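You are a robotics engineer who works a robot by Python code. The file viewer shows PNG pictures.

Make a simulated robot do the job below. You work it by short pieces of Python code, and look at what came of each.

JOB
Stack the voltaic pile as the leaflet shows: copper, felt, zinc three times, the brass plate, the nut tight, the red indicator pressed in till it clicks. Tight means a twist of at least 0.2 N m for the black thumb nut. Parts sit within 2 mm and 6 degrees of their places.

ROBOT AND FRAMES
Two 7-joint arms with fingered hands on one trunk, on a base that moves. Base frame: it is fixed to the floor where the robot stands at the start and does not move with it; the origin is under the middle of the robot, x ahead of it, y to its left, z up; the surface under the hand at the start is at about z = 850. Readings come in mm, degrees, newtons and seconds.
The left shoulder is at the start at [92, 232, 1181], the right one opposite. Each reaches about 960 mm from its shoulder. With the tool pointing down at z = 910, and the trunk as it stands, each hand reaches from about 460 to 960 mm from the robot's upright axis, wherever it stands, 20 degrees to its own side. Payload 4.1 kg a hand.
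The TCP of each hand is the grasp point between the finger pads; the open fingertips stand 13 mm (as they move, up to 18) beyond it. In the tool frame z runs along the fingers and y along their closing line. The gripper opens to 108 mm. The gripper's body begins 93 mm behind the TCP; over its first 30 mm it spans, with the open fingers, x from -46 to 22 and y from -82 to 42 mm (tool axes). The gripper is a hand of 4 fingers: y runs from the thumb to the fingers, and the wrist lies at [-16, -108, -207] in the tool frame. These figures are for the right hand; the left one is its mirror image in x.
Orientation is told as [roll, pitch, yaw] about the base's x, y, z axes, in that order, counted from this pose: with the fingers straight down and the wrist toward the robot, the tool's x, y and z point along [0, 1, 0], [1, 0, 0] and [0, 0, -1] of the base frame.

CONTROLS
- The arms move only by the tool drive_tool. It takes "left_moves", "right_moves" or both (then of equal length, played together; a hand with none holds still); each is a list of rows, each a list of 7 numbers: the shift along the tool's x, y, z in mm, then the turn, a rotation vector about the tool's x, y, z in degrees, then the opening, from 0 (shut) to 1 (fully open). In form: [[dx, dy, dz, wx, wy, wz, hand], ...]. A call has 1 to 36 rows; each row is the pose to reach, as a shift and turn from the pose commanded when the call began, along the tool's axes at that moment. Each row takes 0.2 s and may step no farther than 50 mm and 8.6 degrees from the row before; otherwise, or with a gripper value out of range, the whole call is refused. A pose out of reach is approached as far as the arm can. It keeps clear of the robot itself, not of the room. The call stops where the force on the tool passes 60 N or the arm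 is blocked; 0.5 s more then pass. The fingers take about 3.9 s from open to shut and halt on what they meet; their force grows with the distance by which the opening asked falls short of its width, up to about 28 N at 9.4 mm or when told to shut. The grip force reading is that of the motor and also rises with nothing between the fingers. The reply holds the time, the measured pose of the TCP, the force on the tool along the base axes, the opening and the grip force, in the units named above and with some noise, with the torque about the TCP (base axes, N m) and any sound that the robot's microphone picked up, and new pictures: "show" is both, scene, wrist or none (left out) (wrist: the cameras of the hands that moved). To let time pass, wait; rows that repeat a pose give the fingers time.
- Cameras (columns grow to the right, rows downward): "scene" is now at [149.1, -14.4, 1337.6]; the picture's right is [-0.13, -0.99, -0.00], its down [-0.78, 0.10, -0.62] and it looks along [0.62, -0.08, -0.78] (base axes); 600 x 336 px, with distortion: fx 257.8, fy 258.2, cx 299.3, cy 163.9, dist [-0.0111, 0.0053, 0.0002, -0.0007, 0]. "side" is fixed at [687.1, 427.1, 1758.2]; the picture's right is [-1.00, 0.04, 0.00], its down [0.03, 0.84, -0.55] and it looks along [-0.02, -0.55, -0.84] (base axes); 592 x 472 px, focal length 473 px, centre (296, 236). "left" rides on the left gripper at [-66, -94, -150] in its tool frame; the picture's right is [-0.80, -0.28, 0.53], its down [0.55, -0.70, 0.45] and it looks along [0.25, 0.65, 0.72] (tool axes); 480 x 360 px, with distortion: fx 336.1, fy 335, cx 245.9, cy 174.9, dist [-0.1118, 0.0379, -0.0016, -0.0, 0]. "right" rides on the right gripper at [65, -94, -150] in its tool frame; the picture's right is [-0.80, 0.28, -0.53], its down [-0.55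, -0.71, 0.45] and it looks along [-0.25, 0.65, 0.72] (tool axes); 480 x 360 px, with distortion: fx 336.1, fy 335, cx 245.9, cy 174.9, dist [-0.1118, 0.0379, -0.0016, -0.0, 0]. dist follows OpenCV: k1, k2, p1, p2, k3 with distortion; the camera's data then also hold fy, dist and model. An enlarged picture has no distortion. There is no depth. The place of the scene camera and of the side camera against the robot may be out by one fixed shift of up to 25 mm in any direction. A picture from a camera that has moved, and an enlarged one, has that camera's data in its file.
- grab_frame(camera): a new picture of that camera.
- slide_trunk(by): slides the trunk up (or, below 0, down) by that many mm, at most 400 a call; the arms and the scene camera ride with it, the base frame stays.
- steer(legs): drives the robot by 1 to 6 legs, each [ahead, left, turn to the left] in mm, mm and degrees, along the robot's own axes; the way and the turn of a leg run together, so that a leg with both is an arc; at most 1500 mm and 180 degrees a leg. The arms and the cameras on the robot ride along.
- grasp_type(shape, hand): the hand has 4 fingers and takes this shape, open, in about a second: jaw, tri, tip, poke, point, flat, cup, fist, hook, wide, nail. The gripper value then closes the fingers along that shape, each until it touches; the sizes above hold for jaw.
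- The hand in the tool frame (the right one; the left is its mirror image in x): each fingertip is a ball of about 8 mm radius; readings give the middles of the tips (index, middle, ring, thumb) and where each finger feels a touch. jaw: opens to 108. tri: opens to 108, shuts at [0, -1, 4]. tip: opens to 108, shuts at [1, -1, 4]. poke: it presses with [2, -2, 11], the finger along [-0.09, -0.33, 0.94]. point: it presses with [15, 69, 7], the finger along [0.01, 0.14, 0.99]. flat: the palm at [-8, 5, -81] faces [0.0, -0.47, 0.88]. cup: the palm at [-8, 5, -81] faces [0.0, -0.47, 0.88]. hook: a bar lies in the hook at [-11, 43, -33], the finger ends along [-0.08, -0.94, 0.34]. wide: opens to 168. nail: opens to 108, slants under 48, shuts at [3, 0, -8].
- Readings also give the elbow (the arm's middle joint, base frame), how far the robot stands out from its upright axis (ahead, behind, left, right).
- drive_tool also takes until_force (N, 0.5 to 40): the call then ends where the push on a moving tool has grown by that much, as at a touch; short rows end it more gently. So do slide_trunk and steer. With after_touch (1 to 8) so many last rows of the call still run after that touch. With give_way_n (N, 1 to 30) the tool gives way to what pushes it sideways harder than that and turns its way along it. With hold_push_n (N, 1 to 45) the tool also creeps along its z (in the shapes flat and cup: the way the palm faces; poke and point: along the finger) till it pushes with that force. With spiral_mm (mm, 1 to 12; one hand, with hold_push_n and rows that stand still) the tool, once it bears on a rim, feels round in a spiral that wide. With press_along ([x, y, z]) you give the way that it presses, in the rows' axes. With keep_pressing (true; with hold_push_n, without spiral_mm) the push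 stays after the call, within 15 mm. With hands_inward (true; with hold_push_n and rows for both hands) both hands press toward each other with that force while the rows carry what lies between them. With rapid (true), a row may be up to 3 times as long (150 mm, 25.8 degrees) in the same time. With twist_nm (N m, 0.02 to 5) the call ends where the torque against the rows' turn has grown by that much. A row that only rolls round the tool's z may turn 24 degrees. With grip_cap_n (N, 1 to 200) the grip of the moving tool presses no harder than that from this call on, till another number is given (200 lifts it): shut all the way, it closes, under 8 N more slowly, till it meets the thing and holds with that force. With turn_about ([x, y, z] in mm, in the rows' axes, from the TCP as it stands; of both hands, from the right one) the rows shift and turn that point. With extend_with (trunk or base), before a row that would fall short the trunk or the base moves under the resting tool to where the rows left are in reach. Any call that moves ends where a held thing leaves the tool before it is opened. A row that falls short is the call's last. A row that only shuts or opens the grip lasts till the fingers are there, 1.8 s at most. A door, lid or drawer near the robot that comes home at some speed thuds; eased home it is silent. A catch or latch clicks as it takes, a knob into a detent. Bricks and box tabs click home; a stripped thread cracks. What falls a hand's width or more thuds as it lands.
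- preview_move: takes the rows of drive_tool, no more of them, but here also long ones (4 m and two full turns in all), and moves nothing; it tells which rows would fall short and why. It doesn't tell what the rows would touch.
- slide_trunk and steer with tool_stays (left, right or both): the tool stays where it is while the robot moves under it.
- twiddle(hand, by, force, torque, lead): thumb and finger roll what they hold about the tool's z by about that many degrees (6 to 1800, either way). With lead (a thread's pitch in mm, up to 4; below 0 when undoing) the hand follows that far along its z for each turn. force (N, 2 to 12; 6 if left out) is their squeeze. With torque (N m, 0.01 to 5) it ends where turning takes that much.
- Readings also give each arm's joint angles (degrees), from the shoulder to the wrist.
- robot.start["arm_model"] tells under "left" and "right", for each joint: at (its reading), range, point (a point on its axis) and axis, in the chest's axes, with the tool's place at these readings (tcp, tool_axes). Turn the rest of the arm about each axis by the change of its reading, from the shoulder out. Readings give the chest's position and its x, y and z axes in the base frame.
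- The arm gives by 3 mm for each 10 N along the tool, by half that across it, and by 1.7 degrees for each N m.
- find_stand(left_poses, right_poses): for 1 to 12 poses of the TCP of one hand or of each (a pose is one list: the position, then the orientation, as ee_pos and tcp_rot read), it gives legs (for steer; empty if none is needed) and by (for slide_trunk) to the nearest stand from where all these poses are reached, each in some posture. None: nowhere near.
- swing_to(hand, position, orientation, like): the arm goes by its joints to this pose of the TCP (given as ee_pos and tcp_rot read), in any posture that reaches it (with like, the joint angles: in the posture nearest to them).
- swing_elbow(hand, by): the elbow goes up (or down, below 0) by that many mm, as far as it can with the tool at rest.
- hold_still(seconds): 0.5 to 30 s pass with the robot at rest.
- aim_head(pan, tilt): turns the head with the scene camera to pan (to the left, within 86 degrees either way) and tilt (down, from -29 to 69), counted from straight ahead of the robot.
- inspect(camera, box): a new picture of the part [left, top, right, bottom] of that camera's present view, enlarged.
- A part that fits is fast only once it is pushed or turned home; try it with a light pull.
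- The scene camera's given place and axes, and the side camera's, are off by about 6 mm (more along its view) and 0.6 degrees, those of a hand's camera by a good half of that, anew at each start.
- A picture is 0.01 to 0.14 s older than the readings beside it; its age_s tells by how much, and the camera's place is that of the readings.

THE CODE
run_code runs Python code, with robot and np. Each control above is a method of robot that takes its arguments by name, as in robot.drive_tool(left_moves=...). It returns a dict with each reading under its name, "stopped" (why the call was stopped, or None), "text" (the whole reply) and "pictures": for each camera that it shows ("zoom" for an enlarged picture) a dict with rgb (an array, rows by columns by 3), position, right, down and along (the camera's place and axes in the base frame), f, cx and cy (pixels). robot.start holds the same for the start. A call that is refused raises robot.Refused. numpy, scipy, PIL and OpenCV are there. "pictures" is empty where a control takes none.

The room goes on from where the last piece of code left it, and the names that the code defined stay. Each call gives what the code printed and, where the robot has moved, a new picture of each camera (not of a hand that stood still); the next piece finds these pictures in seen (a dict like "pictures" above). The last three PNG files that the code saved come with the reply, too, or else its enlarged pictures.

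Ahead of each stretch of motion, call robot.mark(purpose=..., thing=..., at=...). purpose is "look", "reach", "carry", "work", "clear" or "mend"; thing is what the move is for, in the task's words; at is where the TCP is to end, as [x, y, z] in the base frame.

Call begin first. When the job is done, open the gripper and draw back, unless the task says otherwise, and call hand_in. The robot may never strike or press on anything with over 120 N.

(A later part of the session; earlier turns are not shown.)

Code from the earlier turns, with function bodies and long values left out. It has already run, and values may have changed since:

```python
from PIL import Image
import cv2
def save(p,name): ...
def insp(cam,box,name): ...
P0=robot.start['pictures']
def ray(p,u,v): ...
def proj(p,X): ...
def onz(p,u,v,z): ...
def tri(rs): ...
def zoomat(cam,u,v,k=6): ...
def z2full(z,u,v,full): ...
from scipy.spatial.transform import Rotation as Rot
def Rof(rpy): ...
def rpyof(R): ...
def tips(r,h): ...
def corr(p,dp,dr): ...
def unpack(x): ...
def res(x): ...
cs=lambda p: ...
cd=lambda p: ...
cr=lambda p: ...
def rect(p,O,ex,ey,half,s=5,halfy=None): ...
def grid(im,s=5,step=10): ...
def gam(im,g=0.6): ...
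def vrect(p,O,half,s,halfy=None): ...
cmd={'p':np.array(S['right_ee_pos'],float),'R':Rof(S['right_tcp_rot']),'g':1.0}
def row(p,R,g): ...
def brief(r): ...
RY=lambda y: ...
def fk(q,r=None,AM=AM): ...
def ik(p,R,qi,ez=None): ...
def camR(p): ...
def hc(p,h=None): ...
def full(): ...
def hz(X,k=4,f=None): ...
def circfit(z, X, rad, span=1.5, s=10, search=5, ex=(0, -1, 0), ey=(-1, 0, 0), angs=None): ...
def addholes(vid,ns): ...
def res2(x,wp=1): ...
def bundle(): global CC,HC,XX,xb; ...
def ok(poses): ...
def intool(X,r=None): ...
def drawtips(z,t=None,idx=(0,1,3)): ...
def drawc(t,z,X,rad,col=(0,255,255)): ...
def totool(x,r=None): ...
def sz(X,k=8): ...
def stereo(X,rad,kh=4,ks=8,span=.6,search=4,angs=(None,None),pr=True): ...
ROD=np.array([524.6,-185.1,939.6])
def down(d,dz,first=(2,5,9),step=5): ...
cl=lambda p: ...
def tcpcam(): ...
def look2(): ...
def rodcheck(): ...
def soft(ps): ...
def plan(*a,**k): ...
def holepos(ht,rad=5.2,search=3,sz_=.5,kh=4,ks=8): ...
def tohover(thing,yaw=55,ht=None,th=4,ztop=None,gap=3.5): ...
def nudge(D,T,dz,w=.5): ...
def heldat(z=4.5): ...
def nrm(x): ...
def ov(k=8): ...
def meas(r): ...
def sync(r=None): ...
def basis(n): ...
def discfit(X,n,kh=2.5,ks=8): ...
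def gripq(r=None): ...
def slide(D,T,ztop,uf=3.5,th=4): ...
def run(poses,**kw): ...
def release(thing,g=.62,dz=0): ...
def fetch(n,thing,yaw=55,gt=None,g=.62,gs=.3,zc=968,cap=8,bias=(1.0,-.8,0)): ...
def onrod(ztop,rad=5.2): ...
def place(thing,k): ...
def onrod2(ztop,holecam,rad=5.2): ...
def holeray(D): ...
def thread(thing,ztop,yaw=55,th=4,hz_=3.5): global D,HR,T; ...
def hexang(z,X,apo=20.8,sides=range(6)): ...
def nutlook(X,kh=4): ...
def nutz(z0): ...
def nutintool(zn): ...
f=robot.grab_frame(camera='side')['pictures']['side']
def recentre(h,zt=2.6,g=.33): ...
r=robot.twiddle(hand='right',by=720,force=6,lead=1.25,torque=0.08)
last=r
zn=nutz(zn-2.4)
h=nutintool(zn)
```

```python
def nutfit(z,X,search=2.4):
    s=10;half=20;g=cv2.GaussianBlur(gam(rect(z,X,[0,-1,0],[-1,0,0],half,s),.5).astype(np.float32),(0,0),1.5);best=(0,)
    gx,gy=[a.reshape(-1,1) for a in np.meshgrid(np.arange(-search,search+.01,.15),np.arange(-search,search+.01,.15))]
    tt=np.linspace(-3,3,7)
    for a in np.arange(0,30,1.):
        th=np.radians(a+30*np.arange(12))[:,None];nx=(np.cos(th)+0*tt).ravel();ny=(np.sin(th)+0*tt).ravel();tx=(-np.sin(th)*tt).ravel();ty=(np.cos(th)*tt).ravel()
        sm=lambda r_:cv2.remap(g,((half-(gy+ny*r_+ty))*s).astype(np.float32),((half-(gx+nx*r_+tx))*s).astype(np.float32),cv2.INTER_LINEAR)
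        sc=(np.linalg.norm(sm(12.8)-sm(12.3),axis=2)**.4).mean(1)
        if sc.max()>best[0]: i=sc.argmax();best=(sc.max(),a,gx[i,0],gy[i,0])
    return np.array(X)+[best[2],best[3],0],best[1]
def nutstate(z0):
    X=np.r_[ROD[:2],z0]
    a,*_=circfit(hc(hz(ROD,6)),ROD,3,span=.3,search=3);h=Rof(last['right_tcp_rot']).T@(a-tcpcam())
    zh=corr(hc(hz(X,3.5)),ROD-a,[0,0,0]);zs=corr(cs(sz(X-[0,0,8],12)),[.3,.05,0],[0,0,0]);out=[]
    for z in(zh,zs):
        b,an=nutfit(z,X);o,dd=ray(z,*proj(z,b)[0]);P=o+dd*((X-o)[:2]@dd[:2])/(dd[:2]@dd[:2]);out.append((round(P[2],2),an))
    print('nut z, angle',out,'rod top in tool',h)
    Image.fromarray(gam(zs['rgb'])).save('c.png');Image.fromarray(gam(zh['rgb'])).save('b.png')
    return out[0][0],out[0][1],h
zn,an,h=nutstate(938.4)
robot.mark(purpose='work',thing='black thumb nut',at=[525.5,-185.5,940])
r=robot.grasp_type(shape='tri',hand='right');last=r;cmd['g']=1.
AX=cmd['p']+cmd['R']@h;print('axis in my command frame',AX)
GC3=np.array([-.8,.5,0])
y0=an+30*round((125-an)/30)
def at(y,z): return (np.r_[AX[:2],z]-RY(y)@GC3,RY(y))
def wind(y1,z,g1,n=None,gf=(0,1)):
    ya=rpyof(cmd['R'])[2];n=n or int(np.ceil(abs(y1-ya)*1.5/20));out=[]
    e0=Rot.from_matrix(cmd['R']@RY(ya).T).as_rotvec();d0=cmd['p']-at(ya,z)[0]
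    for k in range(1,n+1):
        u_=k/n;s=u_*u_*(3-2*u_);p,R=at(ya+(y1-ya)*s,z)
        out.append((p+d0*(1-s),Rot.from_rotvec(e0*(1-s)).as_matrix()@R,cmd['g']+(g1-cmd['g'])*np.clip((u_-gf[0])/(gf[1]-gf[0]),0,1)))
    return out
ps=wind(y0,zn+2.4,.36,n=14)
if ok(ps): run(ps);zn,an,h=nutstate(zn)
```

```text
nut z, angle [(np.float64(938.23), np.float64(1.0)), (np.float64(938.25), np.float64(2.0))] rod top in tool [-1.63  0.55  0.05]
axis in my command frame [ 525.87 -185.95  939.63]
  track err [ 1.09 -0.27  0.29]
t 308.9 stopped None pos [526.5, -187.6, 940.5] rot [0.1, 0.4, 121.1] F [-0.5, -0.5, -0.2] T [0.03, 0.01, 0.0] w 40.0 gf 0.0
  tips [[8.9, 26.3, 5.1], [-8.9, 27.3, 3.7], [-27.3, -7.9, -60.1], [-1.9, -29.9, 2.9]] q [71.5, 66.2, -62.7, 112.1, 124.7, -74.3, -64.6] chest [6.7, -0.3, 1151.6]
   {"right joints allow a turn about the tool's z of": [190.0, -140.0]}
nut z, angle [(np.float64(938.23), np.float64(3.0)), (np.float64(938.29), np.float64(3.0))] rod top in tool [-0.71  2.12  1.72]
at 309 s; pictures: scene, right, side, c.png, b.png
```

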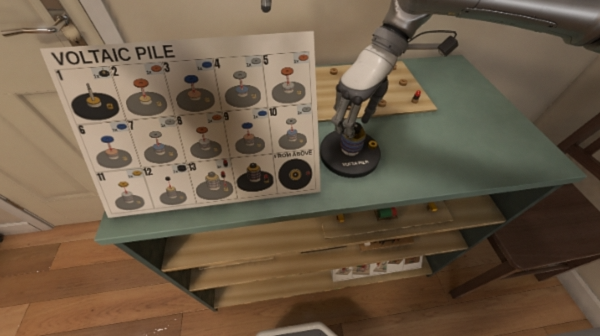

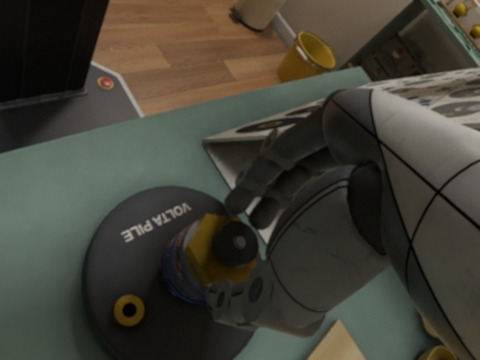

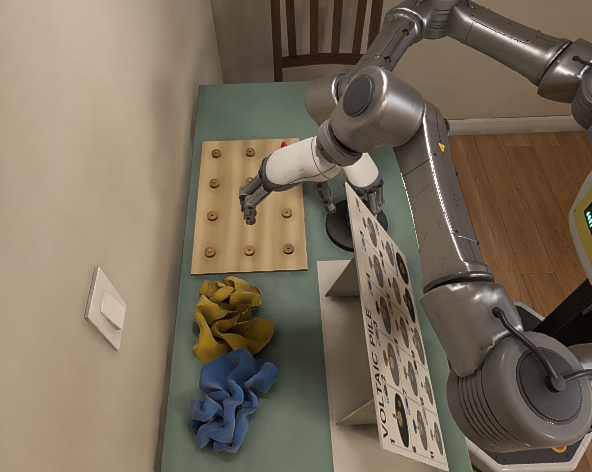

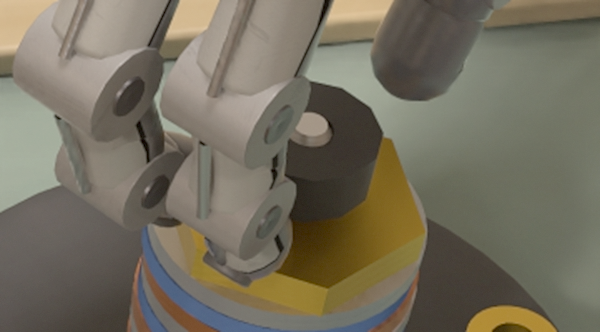

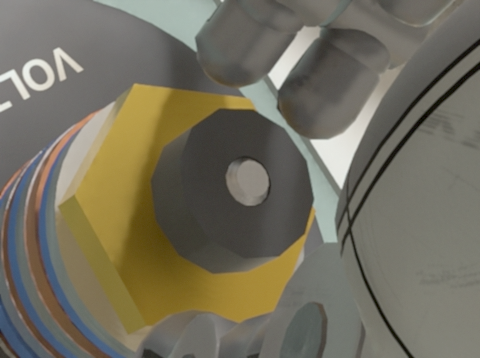

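```python
def gripnut(h,cap=14):
    p=cmd['p']+cmd['R']@np.r_[(h[:2]-[-.5,-.2])*.8,0]
    return run([(p,cmd['R'],.3),(p,cmd['R'],.05)],grip_cap_n=cap)
def turn(y1,tw=.15,step=10,dz=None):
    ya=rpyof(cmd['R'])[2];n=int(np.ceil(abs(y1-ya)/step))+1;z0=cmd['p'][2];dz=abs(y1-ya)/360*1.25 if dz is None else dz
    ss=np.cumsum([.5]+[1]*(n-2)+[.5]);ss/=ss[-1];d0=cmd['p']-at(ya,z0)[0];E=cmd['R']@RY(ya).T;ps=[]
    for s in ss:
        y=ya+(y1-ya)*s;p,R=at(y,z0-dz*s);ps.append((p+d0*max(0,1-abs(y-ya)/100),E@R,cmd['g']))
    return run(ps,twist_nm=tw)
gripnut(h)
r=turn(3);print(r['text'][-300:]);rodcheck()
zn,an,h=nutstate(zn-.4)
```

```text
t 310.6 stopped None pos [526.5, -184.3, 941.0] rot [0.1, 0.4, 121.1] F [0.7, 2.0, -0.2] T [0.04, 0.04, 0.03] w 19.6 gf 13.2
  tips [[10.4, 16.3, 4.4], [-9.1, 15.8, 4.1], [-26.9, -7.7, -64.9], [-0.1, -19.0, 3.2]] q [71.5, 66.1, -62.7, 112.3, 124.6, -74.2, -64.4] chest [6.9, -0.2, 1151.6]
   {'right_touch': [[7.3, 11.8, 3.5], [-6.6, 10.8, 4.4], None, [0.8, -12.3, 3.2]], "right joints allow a turn about the tool's z of": [190.0, -140.0]}
t 313.8 stopped None pos [526.0, -184.3, 940.8] rot [0.1, 0.0, 3.1] F [-0.5, 0.8, 0.5] T [0.01, 0.0, 0.01] w 18.4 gf 13.8
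  tips [[9.6, 14.4, 3.8], [-10.9, 15.1, 4.0], [-26.5, -4.0, -70.7], [-1.1, -18.9, 2.6]] q [48.2, 59.8, -50.4, 144.4, 41.3, -96.0, 79.6] chest [5.1, 0.3, 1149.7]
   {'right_touch': [[7.1, 10.8, 4.6], [-7.8, 9.3, 4.3], None, [0.5, -12.6, 3.7]], "right joints allow a turn about the tool's z of": [70.0, -260.0]}
ool's z of: [70.0, -260.0]
trunk travel left (down, up): [-658.0, 282.0]
robot x, y, heading: [0.4, 0.6, -0.4]
stands out: [756.0, 289.0, 363.0, 598.0]
chest position: [5.1, 0.3, 1149.7]
chest axes: [[1.0, -0.0001, -0.0041], [0.0001, 1.0, 0.0008], [0.0041, -0.0008, 1.0]]
head pan, tilt: [-7.3, 51.2]
rod by scene [-0.23 -0.23  0.  ] 2.97 socket [-0.15 -0.3   0.  ] 4.5
nut z, angle [(np.float64(937.74), np.float64(1.0)), (np.float64(937.85), np.float64(2.0))] rod top in tool [-0.67 -0.27  1.19]
at 314 s; pictures: scene, right, side, c.png, b.png
```

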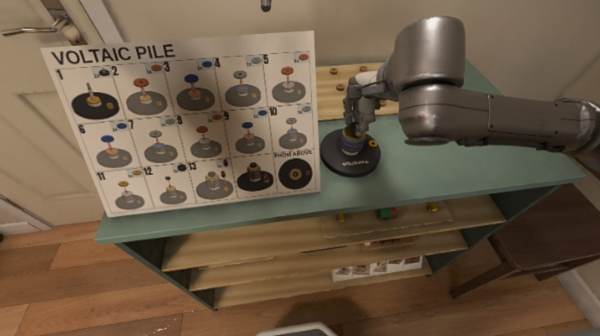

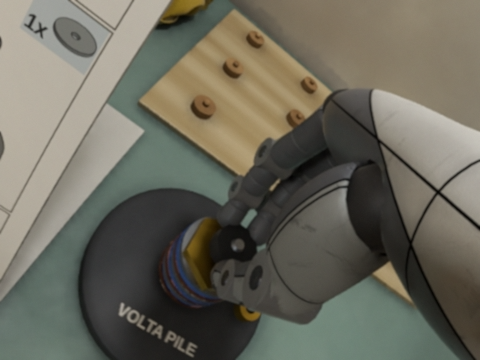

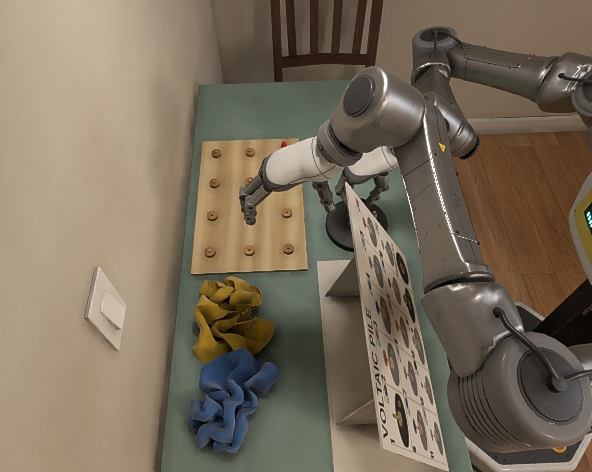

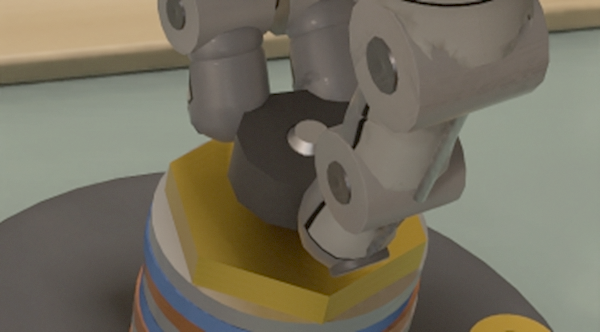

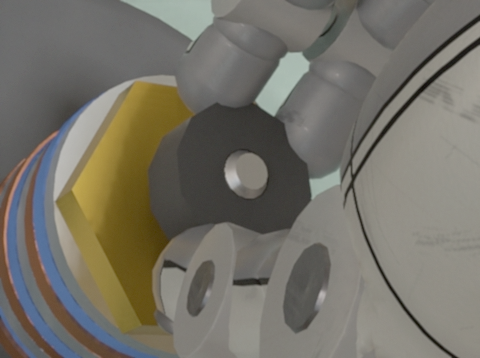

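```python
def regrip(y=138,cap=14):
    global zn,an,h
    run([(cmd['p'],cmd['R'],.33)])
    ps=wind(y,zn+2.6,.35)
    if not ok(ps): return False
    r=run(ps)
    if r['stopped']: return False
    zn,an,h=nutstate(zn);gripnut(h,cap);return True
for i in range(3):
    if not regrip(152): break
    r=turn(32);rodcheck();zn,an,h=nutstate(zn-.3)
    if r['stopped'] or abs(r['right_wrist_torque'][2])>.08: break
print(last['left_ee_pos'])
```

```text
track err [-0.42  0.33  0.03]
t 315.3 stopped None pos [524.6, -184.2, 939.6] rot [-0.2, 0.0, 3.3] F [0.8, 0.0, 0.6] T [0.0, 0.01, -0.04] w 35.8 gf 0.1
  tips [[9.8, 26.4, 3.7], [-9.5, 25.1, 4.7], [-26.6, -8.5, -61.7], [-2.1, -26.3, 2.7]] q [48.4, 59.8, -50.5, 144.5, 41.4, -96.1, 79.5] chest [5.3, 0.0, 1149.7]
   {'left_mean force': [0.22, -0.07, -0.07], 'right_mean force': [-0.67, 0.14, -0.49], "right joints allow a turn about the tool's z of": [70.0, -260.0]}
  track err [-0.07 -1.6  -0.79]
t 318.2 stopped None pos [525.4, -187.5, 938.9] rot [-0.2, -0.1, 151.8] F [0.0, -0.1, 1.0] T [0.02, -0.01, -0.01] w 37.6 gf 0.0
  tips [[9.8, 26.4, 3.7], [-9.7, 25.9, 4.3], [-26.7, -6.9, -59.4], [-1.8, -27.3, 2.8]] q [64.4, 53.8, -48.3, 105.0, 122.2, -102.0, -82.6] chest [4.8, -1.6, 1151.3]
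   {"right joints allow a turn about the tool's z of": [220.0, -110.0]}
nut z, angle [(np.float64(937.83), np.float64(2.0)), (np.float64(937.86), np.float64(0.0))] rod top in tool [-2.44  1.28  0.6 ]
t 319.8 stopped None pos [524.5, -185.0, 939.2] rot [-0.1, -0.2, 151.8] F [2.2, -0.3, -0.2] T [0.04, 0.02, 0.0] w 19.8 gf 14.2
  tips [[9.6, 16.6, 3.9], [-9.9, 16.6, 4.3], [-25.9, -6.7, -65.4], [-0.2, -18.3, 2.9]] q [64.5, 53.5, -48.3, 105.1, 122.1, -101.9, -82.3] chest [5.0, -1.6, 1151.3]
   {'right_touch': [[5.7, 11.2, 3.7], [-7.9, 11.7, 4.3], None, [-0.1, -11.5, 1.2]], "right joints allow a turn about the tool's z of": [220.0, -110.0]}
t 322.9 stopped None pos [524.7, -184.8, 939.3] rot [-0.3, -0.2, 32.0] F [-2.6, 1.3, 0.3] T [-0.01, 0.06, 0.02] w 20.9 gf 14.0
  tips [[8.8, 16.3, 3.7], [-10.1, 15.5, 2.3], [-27.0, -3.4, -71.1], [0.8, -17.9, 1.9]] q [48.0, 69.8, -49.9, 142.0, 52.8, -69.7, 51.1] chest [3.9, -0.7, 1150.0]
   {'right_touch': [[5.5, 12.2, 3.7], [-6.4, 10.6, 2.7], None, [-0.5, -12.0, 2.2]], "right joints allow a turn about the tool's z of": [100.0, -230.0]}
rod by scene [-0.27 -0.12  0.  ] 3.02 socket [-0.13 -0.16  0.  ] 4.5
nut z, angle [(np.float64(937.31), np.float64(1.0)), (np.float64(937.55), np.float64(29.0))] rod top in tool [-0.7   0.33  0.38]
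  track err [0.22 0.83 0.43]
t 324.4 stopped None pos [525.5, -185.0, 940.2] rot [-0.1, -0.2, 31.9] F [-0.9, 0.4, 1.2] T [-0.02, 0.01, -0.02] w 37.2 gf 0.1
  tips [[9.3, 25.3, 3.8], [-10.0, 25.2, 3.7], [-27.0, -6.7, -61.4], [-2.4, -25.9, 2.1]] q [48.1, 69.8, -49.9, 141.8, 53.0, -69.7, 51.1] chest [3.9, -0.7, 1150.0]
   {'left_mean force': [0.02, -0.05, 0.12], 'right_mean force': [-1.22, 0.11, -0.81], "right joints allow a turn about the tool's z of": [100.0, -230.0]}
  track err [ 0.14 -0.11  0.93]
t 326.8 stopped None pos [526.8, -187.5, 940.4] rot [-0.1, -0.1, 152.0] F [0.3, -0.7, 0.3] T [0.02, -0.02, -0.02] w 39.2 gf 0.0
  tips [[9.6, 25.9, 4.4], [-9.3, 26.7, 4.1], [-26.7, -6.6, -60.0], [-2.3, -26.6, 3.3]] q [65.6, 54.3, -49.9, 104.9, 122.8, -101.0, -83.2] chest [5.3, -0.9, 1151.8]
   {"right joints allow a turn about the tool's z of": [220.0, -110.0]}
nut z, angle [(np.float64(937.27), np.float64(29.0)), (np.float64(937.62), np.float64(7.0))] rod top in tool [-2.75  2.37  1.69]
t 328.5 stopped None pos [526.7, -183.4, 939.7] rot [0.1, 0.1, 151.7] F [2.8, -0.6, 0.5] T [0.01, -0.03, -0.07] w 19.4 gf 13.6
  tips [[9.0, 15.2, 4.0], [-9.2, 15.2, 3.2], [-26.8, -7.3, -66.6], [-0.4, -18.3, 2.7]] q [65.6, 54.1, -50.0, 105.2, 122.7, -100.7, -82.6] chest [5.8, -1.0, 1151.8]
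   {'right_touch': [[7.6, 10.3, 4.3], [-5.5, 11.3, 2.8], None, [-0.2, -12.8, 2.6]], "right joints allow a turn about the tool's z of": [220.0, -110.0]}
t 331.6 stopped None pos [525.2, -184.5, 937.6] rot [0.0, 0.0, 31.7] F [-1.2, -2.8, -0.4] T [0.0, 0.01, 0.07] w 19.3 gf 14.4
  tips [[10.2, 14.5, 3.0], [-9.2, 14.0, 3.4], [-27.1, -3.8, -71.1], [-0.4, -18.3, 2.7]] q [49.4, 70.5, -51.8, 141.7, 52.9, -68.7, 51.8] chest [4.8, -1.5, 1150.6]
   {'right_touch': [[6.4, 11.0, 3.3], [-6.8, 10.0, 3.2], None, [-0.4, -11.9, 2.6]], "right joints allow a turn about the tool's z of": [100.0, -230.0]}
rod by scene [-0.21 -0.14  0.  ] 3.02 socket [-0.08 -0.18  0.  ] 4.5
nut z, angle [(np.float64(936.94), np.float64(4.0)), (np.float64(937.17), np.float64(8.0))] rod top in tool [-0.43 -0.01  0.2 ]
  track err [ 1.1   2.38 -0.53]
t 333.0 stopped None pos [525.6, -184.0, 938.0] rot [0.0, -0.1, 32.0] F [0.4, -0.3, -0.2] T [-0.01, -0.01, -0.03] w 34.9 gf 0.1
  tips [[8.7, 26.5, 5.7], [-10.7, 25.5, 3.6], [-27.1, -8.5, -61.2], [-2.0, -27.4, 3.1]] q [49.4, 70.5, -51.8, 141.7, 53.0, -68.7, 51.6] chest [4.8, -1.0, 1150.5]
   {'left_mean force': [-0.1, -0.07, 0.04], 'right_mean force': [-0.01, -1.36, 0.08], "right joints allow a turn about the tool's z of": [100.0, -230.0]}
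  track err [-0.09 -1.    0.7 ]
t 335.4 stopped None pos [525.7, -188.3, 940.4] rot [-0.1, -0.1, 152.2] F [-0.5, 0.4, -0.2] T [0.0, 0.02, -0.01] w 36.3 gf 0.1
  tips [[8.7, 26.5, 5.7], [-9.8, 26.2, 5.2], [-26.7, -7.4, -60.3], [-2.0, -27.4, 3.1]] q [66.1, 54.5, -50.9, 104.7, 123.1, -100.6, -83.9] chest [5.4, -1.6, 1151.9]
   {"right joints allow a turn about the tool's z of": [220.0, -110.0]}
nut z, angle [(np.float64(937.03), np.float64(5.0)), (np.float64(937.22), np.float64(6.0))] rod top in tool [-2.16  2.1   0.49]
t 337.2 stopped None pos [525.2, -185.0, 939.7] rot [0.2, 0.0, 152.1] F [-1.7, 0.9, 0.6] T [-0.04, 0.02, 0.01] w 19.8 gf 14.0
  tips [[9.1, 15.1, 3.2], [-9.3, 16.6, 4.3], [-26.5, -7.7, -68.2], [-1.4, -18.9, 1.8]] q [66.1, 54.3, -50.9, 105.0, 123.0, -100.5, -83.3] chest [5.3, -1.5, 1151.9]
   {'right_touch': [[6.9, 9.9, 3.6], [-7.2, 10.4, 4.1], None, [-0.8, -13.6, 2.3]], "right joints allow a turn about the tool's z of": [220.0, -110.0]}
t 340.9 stopped stopped in row 10 (right hand): the torque grew by the amount asked; the commanded pose is now the measured one pos [524.9, -185.2, 939.7] rot [-0.2, 0.0, 74.0] F [-0.6, -0.1, -0.4] T [0.03, 0.02, 0.08] w 18.0 gf 13.5
  tips [[11.1, 14.3, 3.8], [-8.4, 15.0, 4.3], [-26.6, -4.5, -71.7], [-0.5, -18.1, 2.2]] q [56.0, 73.7, -52.1, 130.6, 92.3, -55.2, -7.5] chest [5.8, -1.2, 1151.5]
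   {'right_touch': [[8.4, 10.0, 3.5], [-6.5, 10.7, 4.2], None, [0.2, -12.5, 2.7]], "right joints allow a turn about the tool's z of": [150.0, -190.0], 'stopped in row 10 (right hand)': 'the torque grew by the amount asked; the commanded pose is now the measured one'}
rod by scene [-0.3  -0.16  0.  ] 3.03 socket [-0.13 -0.21  0.  ] 4.5
nut z, angle [(np.float64(936.7), np.float64(4.0)), (np.float64(936.82), np.float64(3.0))] rod top in tool [-1.   -0.16  0.03]
[673.7, -28.9, 1144.8]
at 341 s; pictures: scene, right, side, c.png, b.png
```

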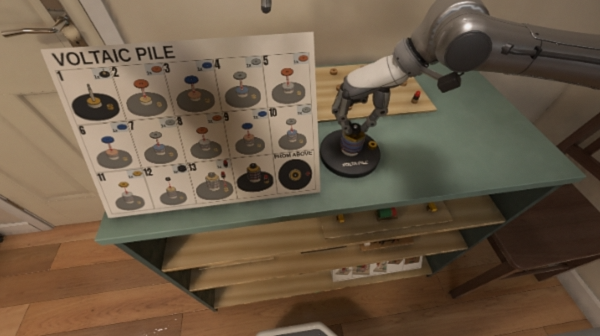

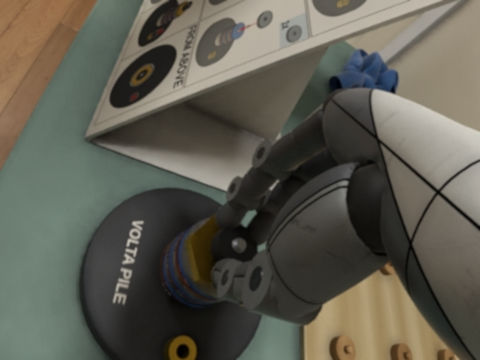

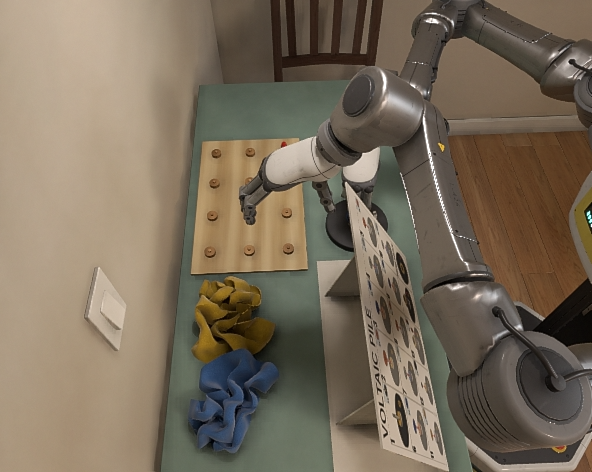

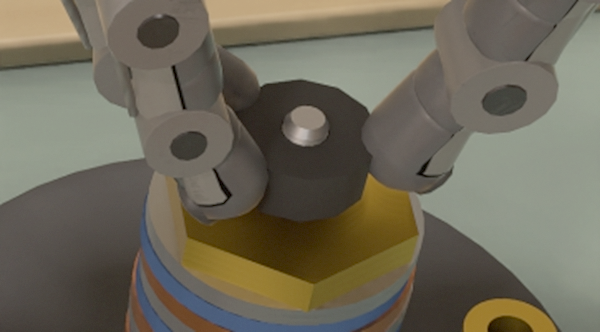

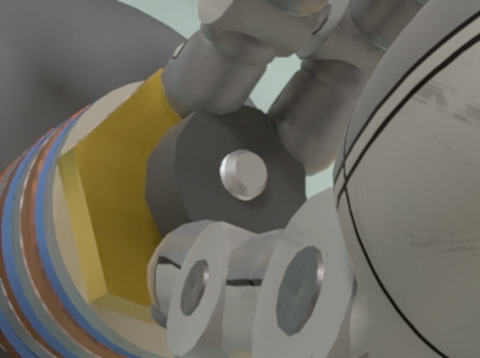

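```python
PX=np.r_[ROD[:2],923.3]
def plate():
    zs=corr(cs(sz(PX,9)),[.3,.1,0],[0,0,0]);a,*_=circfit(hc(hz(ROD,6)),ROD,3,span=.3,search=3);zh=corr(hc(hz(PX,2.7)),ROD-a,[0,0,0])
    hexang(zs,PX);hexang(zh,PX)
    Image.fromarray(np.hstack([grid(gam(rect(z,PX,[0,-1,0],[-1,0,0],30,8)),8,5) for z in(zh,zs)])).save('a.png')
plate()
```

```text
[(30, 2.0, 9.0, 22.7), (90, 3.4, -6.75, 21.0), (150, 5.0, -6.0, 21.7), (210, 3.4, -6.25, 21.6), (270, 2.5, -11.75, 22.7), (330, 1.7, -11.25, 20.3)]
[(30, 2.4, -14.0, 22.6), (90, 2.3, -7.0, 21.0), (150, 5.7, -5.25, 21.7), (210, 4.8, -6.0, 21.8), (270, 1.9, -1.25, 20.1), (330, 2.8, 3.5, 20.0)]
at 341 s; pictures: a.png
```

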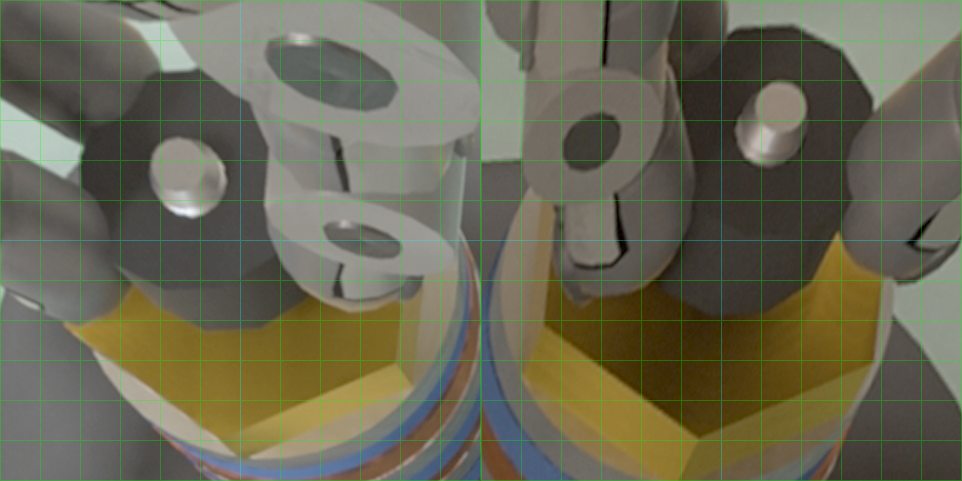

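```python
def spin(deg,step=2.5,hold=3,pivot=(-.6,0,0),**kw):
    n=int(np.ceil(abs(deg)/step));c=cmd['p']+cmd['R']@np.array(pivot,float);ps=[]
    for k in range(1,n+1):
        M=Rot.from_euler('z',deg*k/n,degrees=True).as_matrix();ps.append((c+M@(cmd['p']-c),M@cmd['R'],cmd['g']))
    return run(ps+[ps[-1]]*hold,**kw)
r=spin(-12,hold=0,twist_nm=.12);zn,an,h=nutstate(zn);plate()
```

```text
t 343.6 stopped stopped in row 5 (right hand): the torque grew by the amount asked; the commanded pose is now the measured one pos [524.4, -185.1, 939.8] rot [0.1, 0.1, 62.5] F [-0.5, 0.5, -0.2] T [0.0, -0.02, 0.17] w 18.1 gf 14.3
  tips [[10.1, 14.4, 3.7], [-9.0, 15.4, 3.9], [-26.6, -4.5, -71.7], [-0.5, -18.1, 2.2]] q [54.2, 74.4, -52.8, 134.6, 80.3, -54.4, 10.2] chest [5.6, -1.2, 1151.5]
   {'right_touch': [[7.7, 10.3, 4.3], [-6.4, 10.7, 4.1], None, [-0.3, -11.8, 2.4]], "right joints allow a turn about the tool's z of": [130.0, -200.0], 'stopped in row 5 (right hand)': 'the torque grew by the amount asked; the commanded pose is now the measured one'}
nut z, angle [(np.float64(936.8), np.float64(22.0)), (np.float64(936.99), np.float64(25.0))] rod top in tool [-1.65 -0.38  0.12]
[(30, 1.9, 5.0, 22.5), (90, 3.1, -6.25, 21.3), (150, 4.9, -7.75, 21.7), (210, 2.9, -7.75, 21.5), (270, 2.4, -14.0, 21.6), (330, 1.7, 1.25, 21.1)]
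[(30, 2.5, 4.75, 21.5), (90, 2.0, -14.0, 20.3), (150, 4.6, -8.25, 21.6), (210, 4.0, -7.5, 21.8), (270, 1.7, -7.5, 22.6), (330, 2.6, -6.0, 19.4)]
at 344 s; pictures: scene, right, side, c.png, b.png, a.png
```

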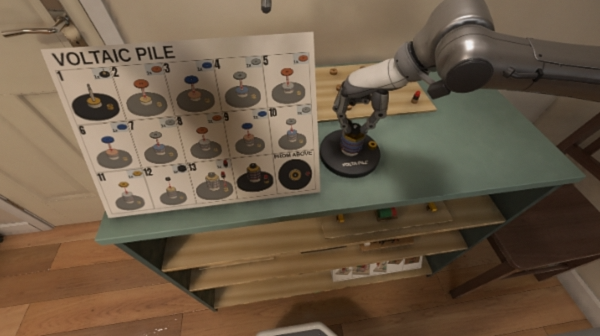

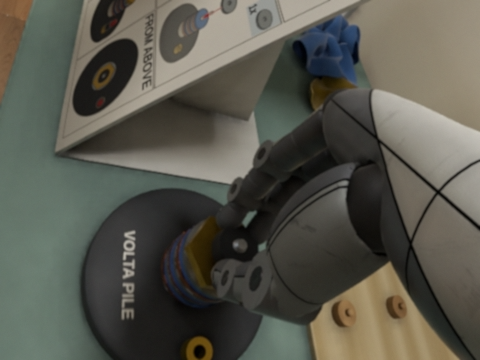

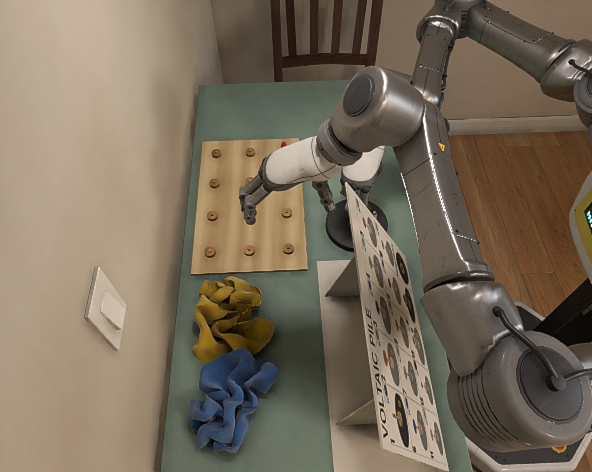

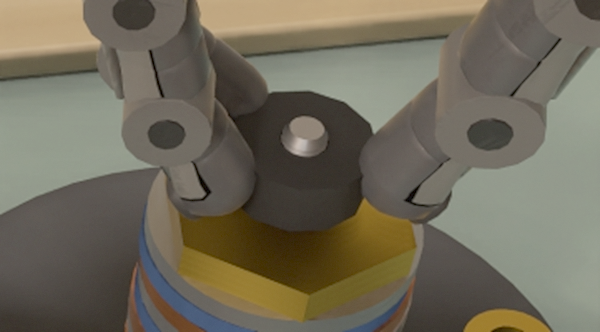

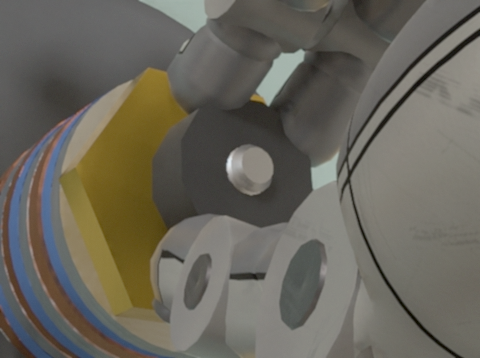

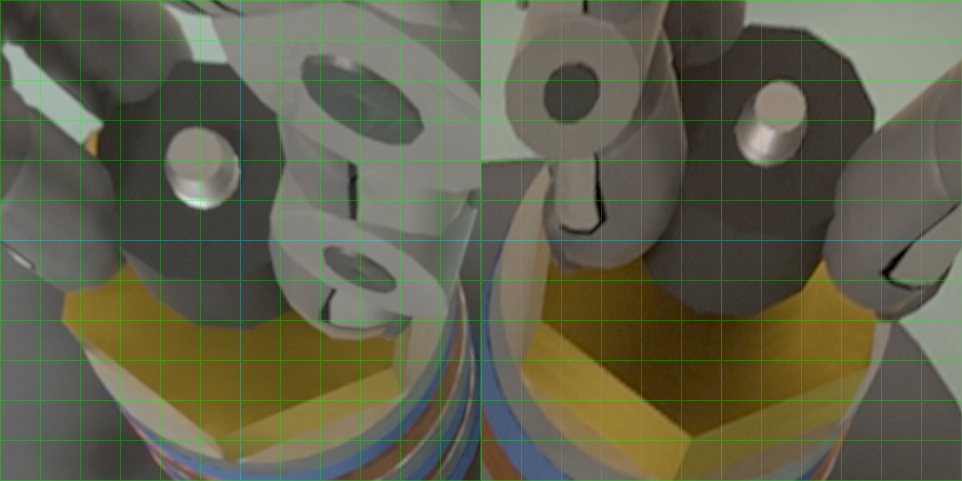

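```python
robot.mark(purpose='mend',thing='brass plate',at=list(cmd['p']))
r=spin(58,step=7,hold=0,twist_nm=.6);rodcheck();zn,an,h=nutstate(zn);plate()
```

```text
t 345.9 stopped None pos [525.0, -185.8, 940.2] rot [0.0, 0.4, 120.0] F [-0.1, 1.1, 0.0] T [0.0, -0.01, -0.09] w 19.5 gf 14.1
  tips [[10.1, 14.4, 3.7], [-10.1, 15.0, 4.0], [-26.6, -4.5, -71.7], [-0.5, -18.1, 2.2]] q [62.0, 62.9, -49.9, 113.3, 118.9, -80.4, -59.2] chest [5.9, -0.8, 1151.3]
   {'right_touch': [[8.1, 9.7, 3.9], [-7.6, 10.8, 3.5], None, [-1.0, -11.8, 2.2]], "right joints allow a turn about the tool's z of": [190.0, -140.0]}
rod by scene [-0.33 -0.29  0.  ] 2.89 socket [-0.05 -0.23  0.  ] 4.5
nut z, angle [(np.float64(936.99), np.float64(11.0)), (np.float64(934.44), np.float64(4.0))] rod top in tool [-1.58  0.11  0.14]
[(30, 2.6, 14.0, 21.9), (90, 3.0, -6.75, 21.0), (150, 4.7, -7.25, 21.5), (210, 3.2, -7.75, 21.4), (270, 4.3, -7.5, 20.6), (330, 1.3, -9.75, 20.1)]
[(30, 2.4, 13.25, 21.1), (90, 2.5, 2.25, 22.1), (150, 2.3, 1.25, 22.7), (210, 4.6, -6.5, 21.7), (270, 3.7, -7.0, 21.2), (330, 1.6, -14.0, 21.6)]
at 346 s; pictures: scene, right, side, c.png, b.png, a.png
```

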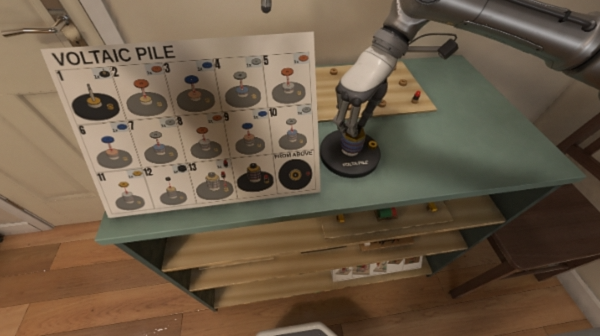

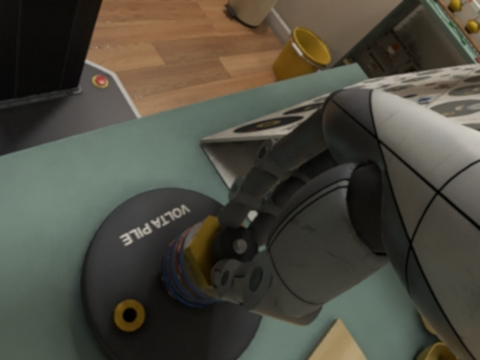

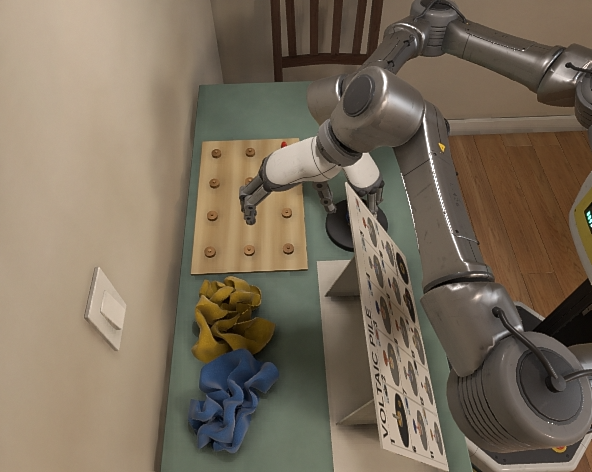

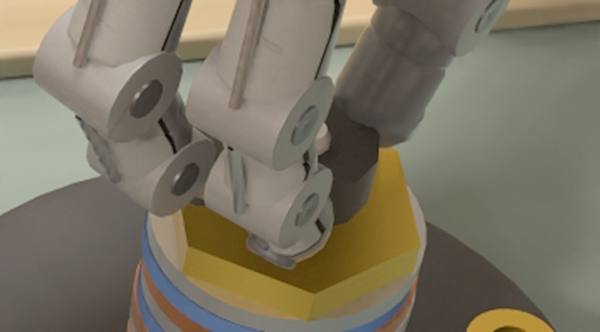

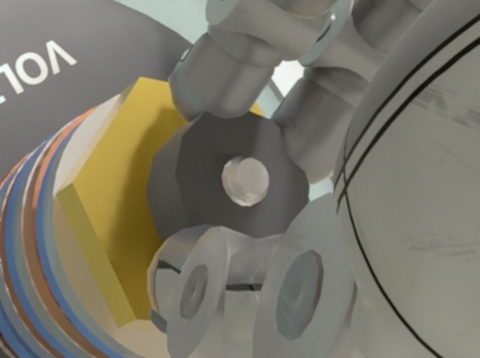

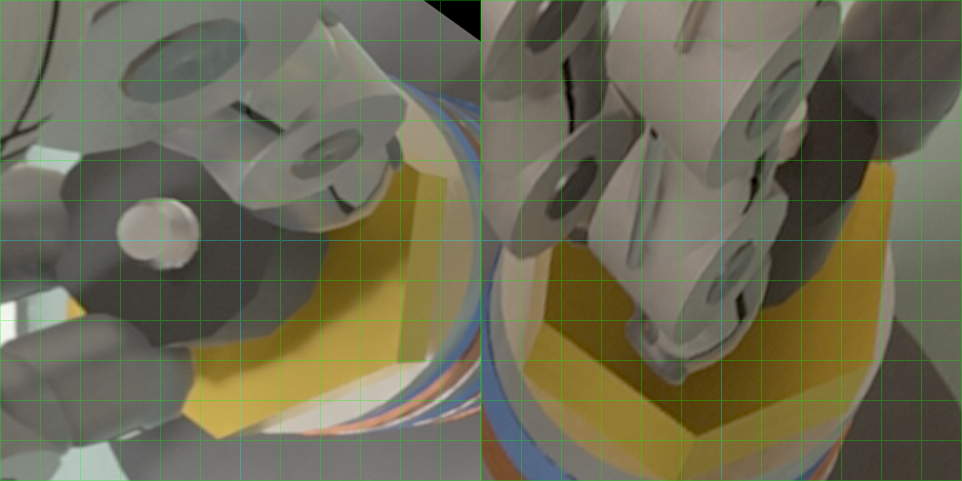

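```python
run([(cmd['p'],cmd['R'],.33)])
z0=cmd['p'][2];ps=wind(83,z0,.52,n=5)
ps+=[(ps[-1][0]-[0,0,a*(z0-930.0)],ps[-1][1],.52) for a in(.3,.75,1)]
if ok(ps):
    r=run(ps);zn,an,h=nutstate(zn)
    p=cmd['p']+cmd['R']@np.r_[(h[:2]-[-.3,-.2])*.7,0]
    r=run([(p,cmd['R'],.48),(p,cmd['R'],.25)],grip_cap_n=8);gripq();plate()
```

```text
track err [ 0.03 -1.26  0.15]
t 347.4 stopped None pos [525.2, -185.8, 940.1] rot [0.1, 0.4, 120.1] F [-0.1, 0.1, -0.4] T [-0.03, -0.02, -0.01] w 35.8 gf 0.0
  tips [[9.7, 25.9, 3.6], [-9.5, 26.2, 3.6], [-27.3, -7.6, -61.1], [-2.4, -28.0, 3.3]] q [62.0, 62.9, -49.9, 113.2, 118.9, -80.5, -59.2] chest [6.0, -1.1, 1151.3]
   {'left_mean force': [-0.02, -0.07, 0.25], 'right_mean force': [0.22, 0.52, 0.05], "right joints allow a turn about the tool's z of": [190.0, -140.0]}
  track err [-1.64 -0.9  -0.11]
t 349.6 stopped None pos [523.7, -187.6, 930.2] rot [-0.1, -0.1, 82.7] F [-0.9, 0.1, -0.6] T [0.01, -0.02, 0.02] w 55.6 gf 0.0
  tips [[9.8, 34.8, 4.4], [-8.1, 36.5, 4.1], [-27.5, -6.7, -60.6], [-4.2, -35.7, 3.3]] q [56.5, 72.5, -52.6, 127.4, 99.4, -56.9, -20.3] chest [5.1, -1.5, 1152.9]
   {"right joints allow a turn about the tool's z of": [150.0, -180.0]}
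nut z, angle [(np.float64(936.86), np.float64(11.0)), (np.float64(937.17), np.float64(11.0))] rod top in tool [ -1.86   1.21 -10.02]
t 351.0 stopped None pos [525.4, -187.2, 930.0] rot [-0.1, -0.1, 82.7] F [1.2, -0.6, 1.4] T [0.0, -0.01, 0.06] w 39.9 gf 8.6
  tips [[8.8, 27.5, 4.4], [-8.8, 25.3, 2.8], [-26.9, -6.7, -65.4], [-2.6, -26.9, 3.8]] q [56.7, 72.2, -52.6, 127.1, 99.4, -57.0, -20.3] chest [5.2, -1.6, 1152.9]
   {'right_touch': [[7.5, 21.6, 6.4], [-6.9, 19.7, 5.7], None, [1.4, -21.9, 6.5]], "right joints allow a turn about the tool's z of": [150.0, -180.0]}
contacts 3 below tip centre by [2.  2.9 2.7]
[(30, 2.8, 3.5, 20.6), (90, 2.5, -8.5, 22.3), (150, 4.0, -7.25, 21.5), (210, 2.3, -8.5, 21.5), (270, 3.9, -6.25, 20.8), (330, 2.1, -9.75, 20.5)]
[(30, 3.8, -14.0, 22.7), (90, 3.1, 11.5, 20.3), (150, 4.8, -6.75, 21.5), (210, 4.6, -6.5, 21.6), (270, 2.3, 10.25, 18.9), (330, 2.5, 3.5, 21.0)]
at 351 s; pictures: scene, right, side, c.png, b.png, a.png
```

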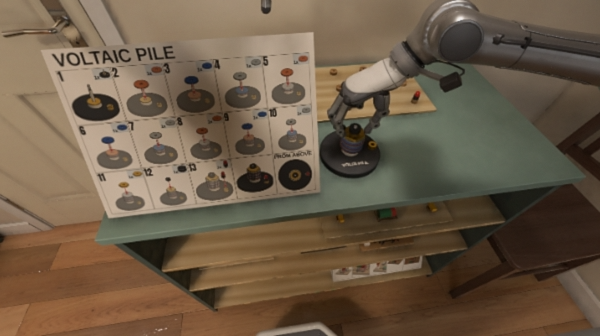

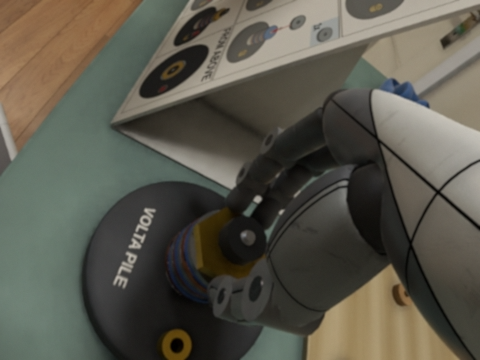

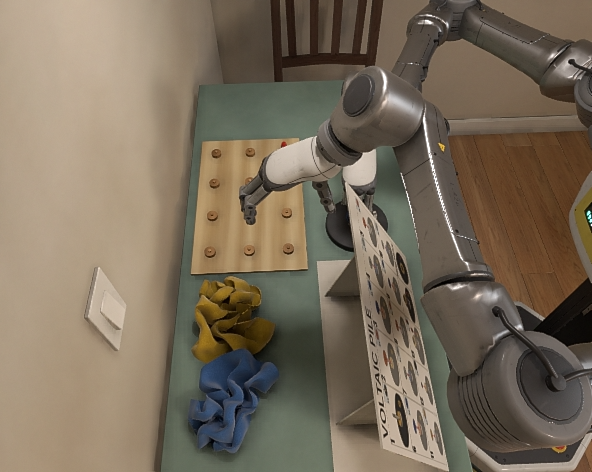

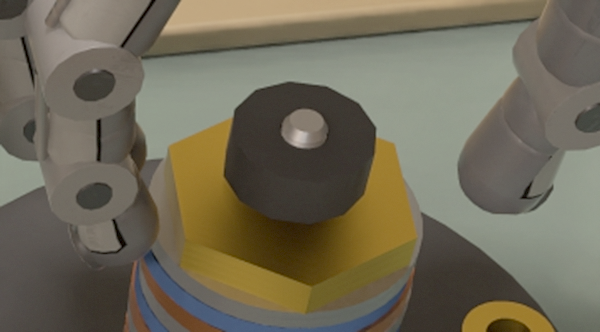

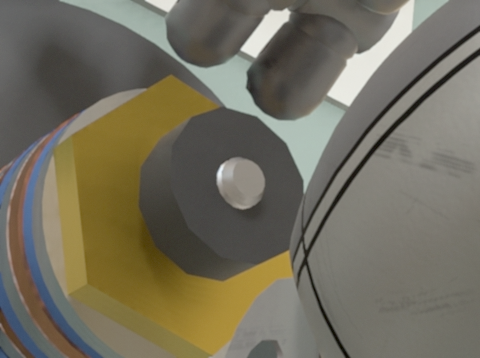

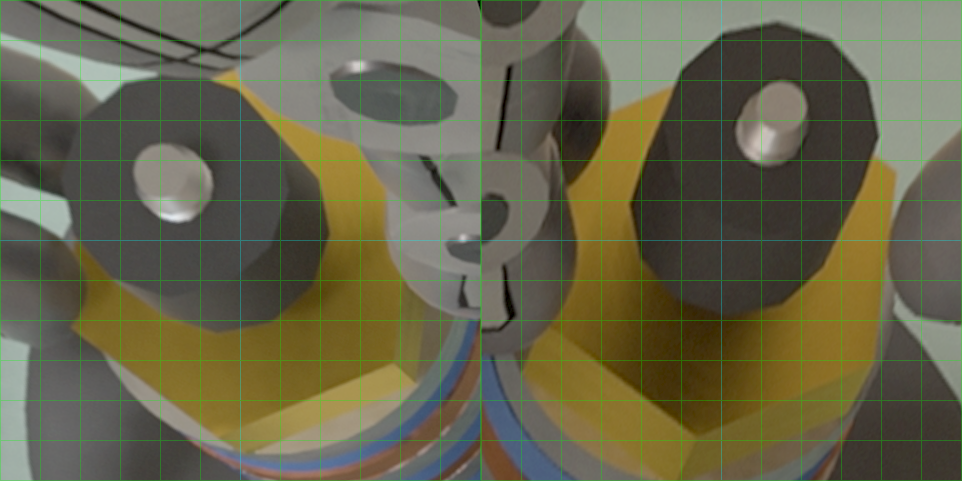

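```python
r=spin(13,step=3,hold=0,twist_nm=.25);rodcheck();zn,an,h=nutstate(zn);plate()
```

```text
t 352.5 stopped None pos [526.1, -185.9, 930.9] rot [-0.4, -0.3, 95.8] F [1.6, 0.2, 4.0] T [0.02, 0.01, -0.04] w 37.9 gf 5.1
  tips [[9.8, 24.6, 4.2], [-10.5, 24.6, 4.0], [-26.8, -5.8, -67.3], [-2.2, -25.9, 1.3]] q [58.1, 69.1, -51.0, 121.9, 108.7, -64.1, -36.6] chest [5.3, -1.3, 1152.9]
   {'right_touch': [[7.2, 20.4, 6.9], [-6.1, 21.3, 6.3], None, [-0.2, -20.6, 7.5]], "right joints allow a turn about the tool's z of": [170.0, -170.0]}
rod by scene [-0.31 -0.1   0.  ] 3.02 socket [-0.16 -0.13  0.  ] 4.5
nut z, angle [(np.float64(936.88), np.float64(12.0)), (np.float64(936.94), np.float64(12.0))] rod top in tool [ 0.35 -1.   -8.35]
[(30, 3.1, 3.0, 20.7), (90, 3.0, -14.0, 18.9), (150, 3.7, -5.25, 21.7), (210, 2.4, -6.5, 21.5), (270, 3.2, -0.25, 21.5), (330, 1.8, 14.0, 20.8)]
[(30, 5.6, 3.25, 22.7), (90, 2.8, 14.0, 21.6), (150, 4.4, -5.25, 21.5), (210, 4.2, -5.75, 21.7), (270, 2.1, 11.0, 22.7), (330, 2.6, -13.0, 22.7)]
at 352 s; pictures: scene, right, side, c.png, b.png, a.png
```

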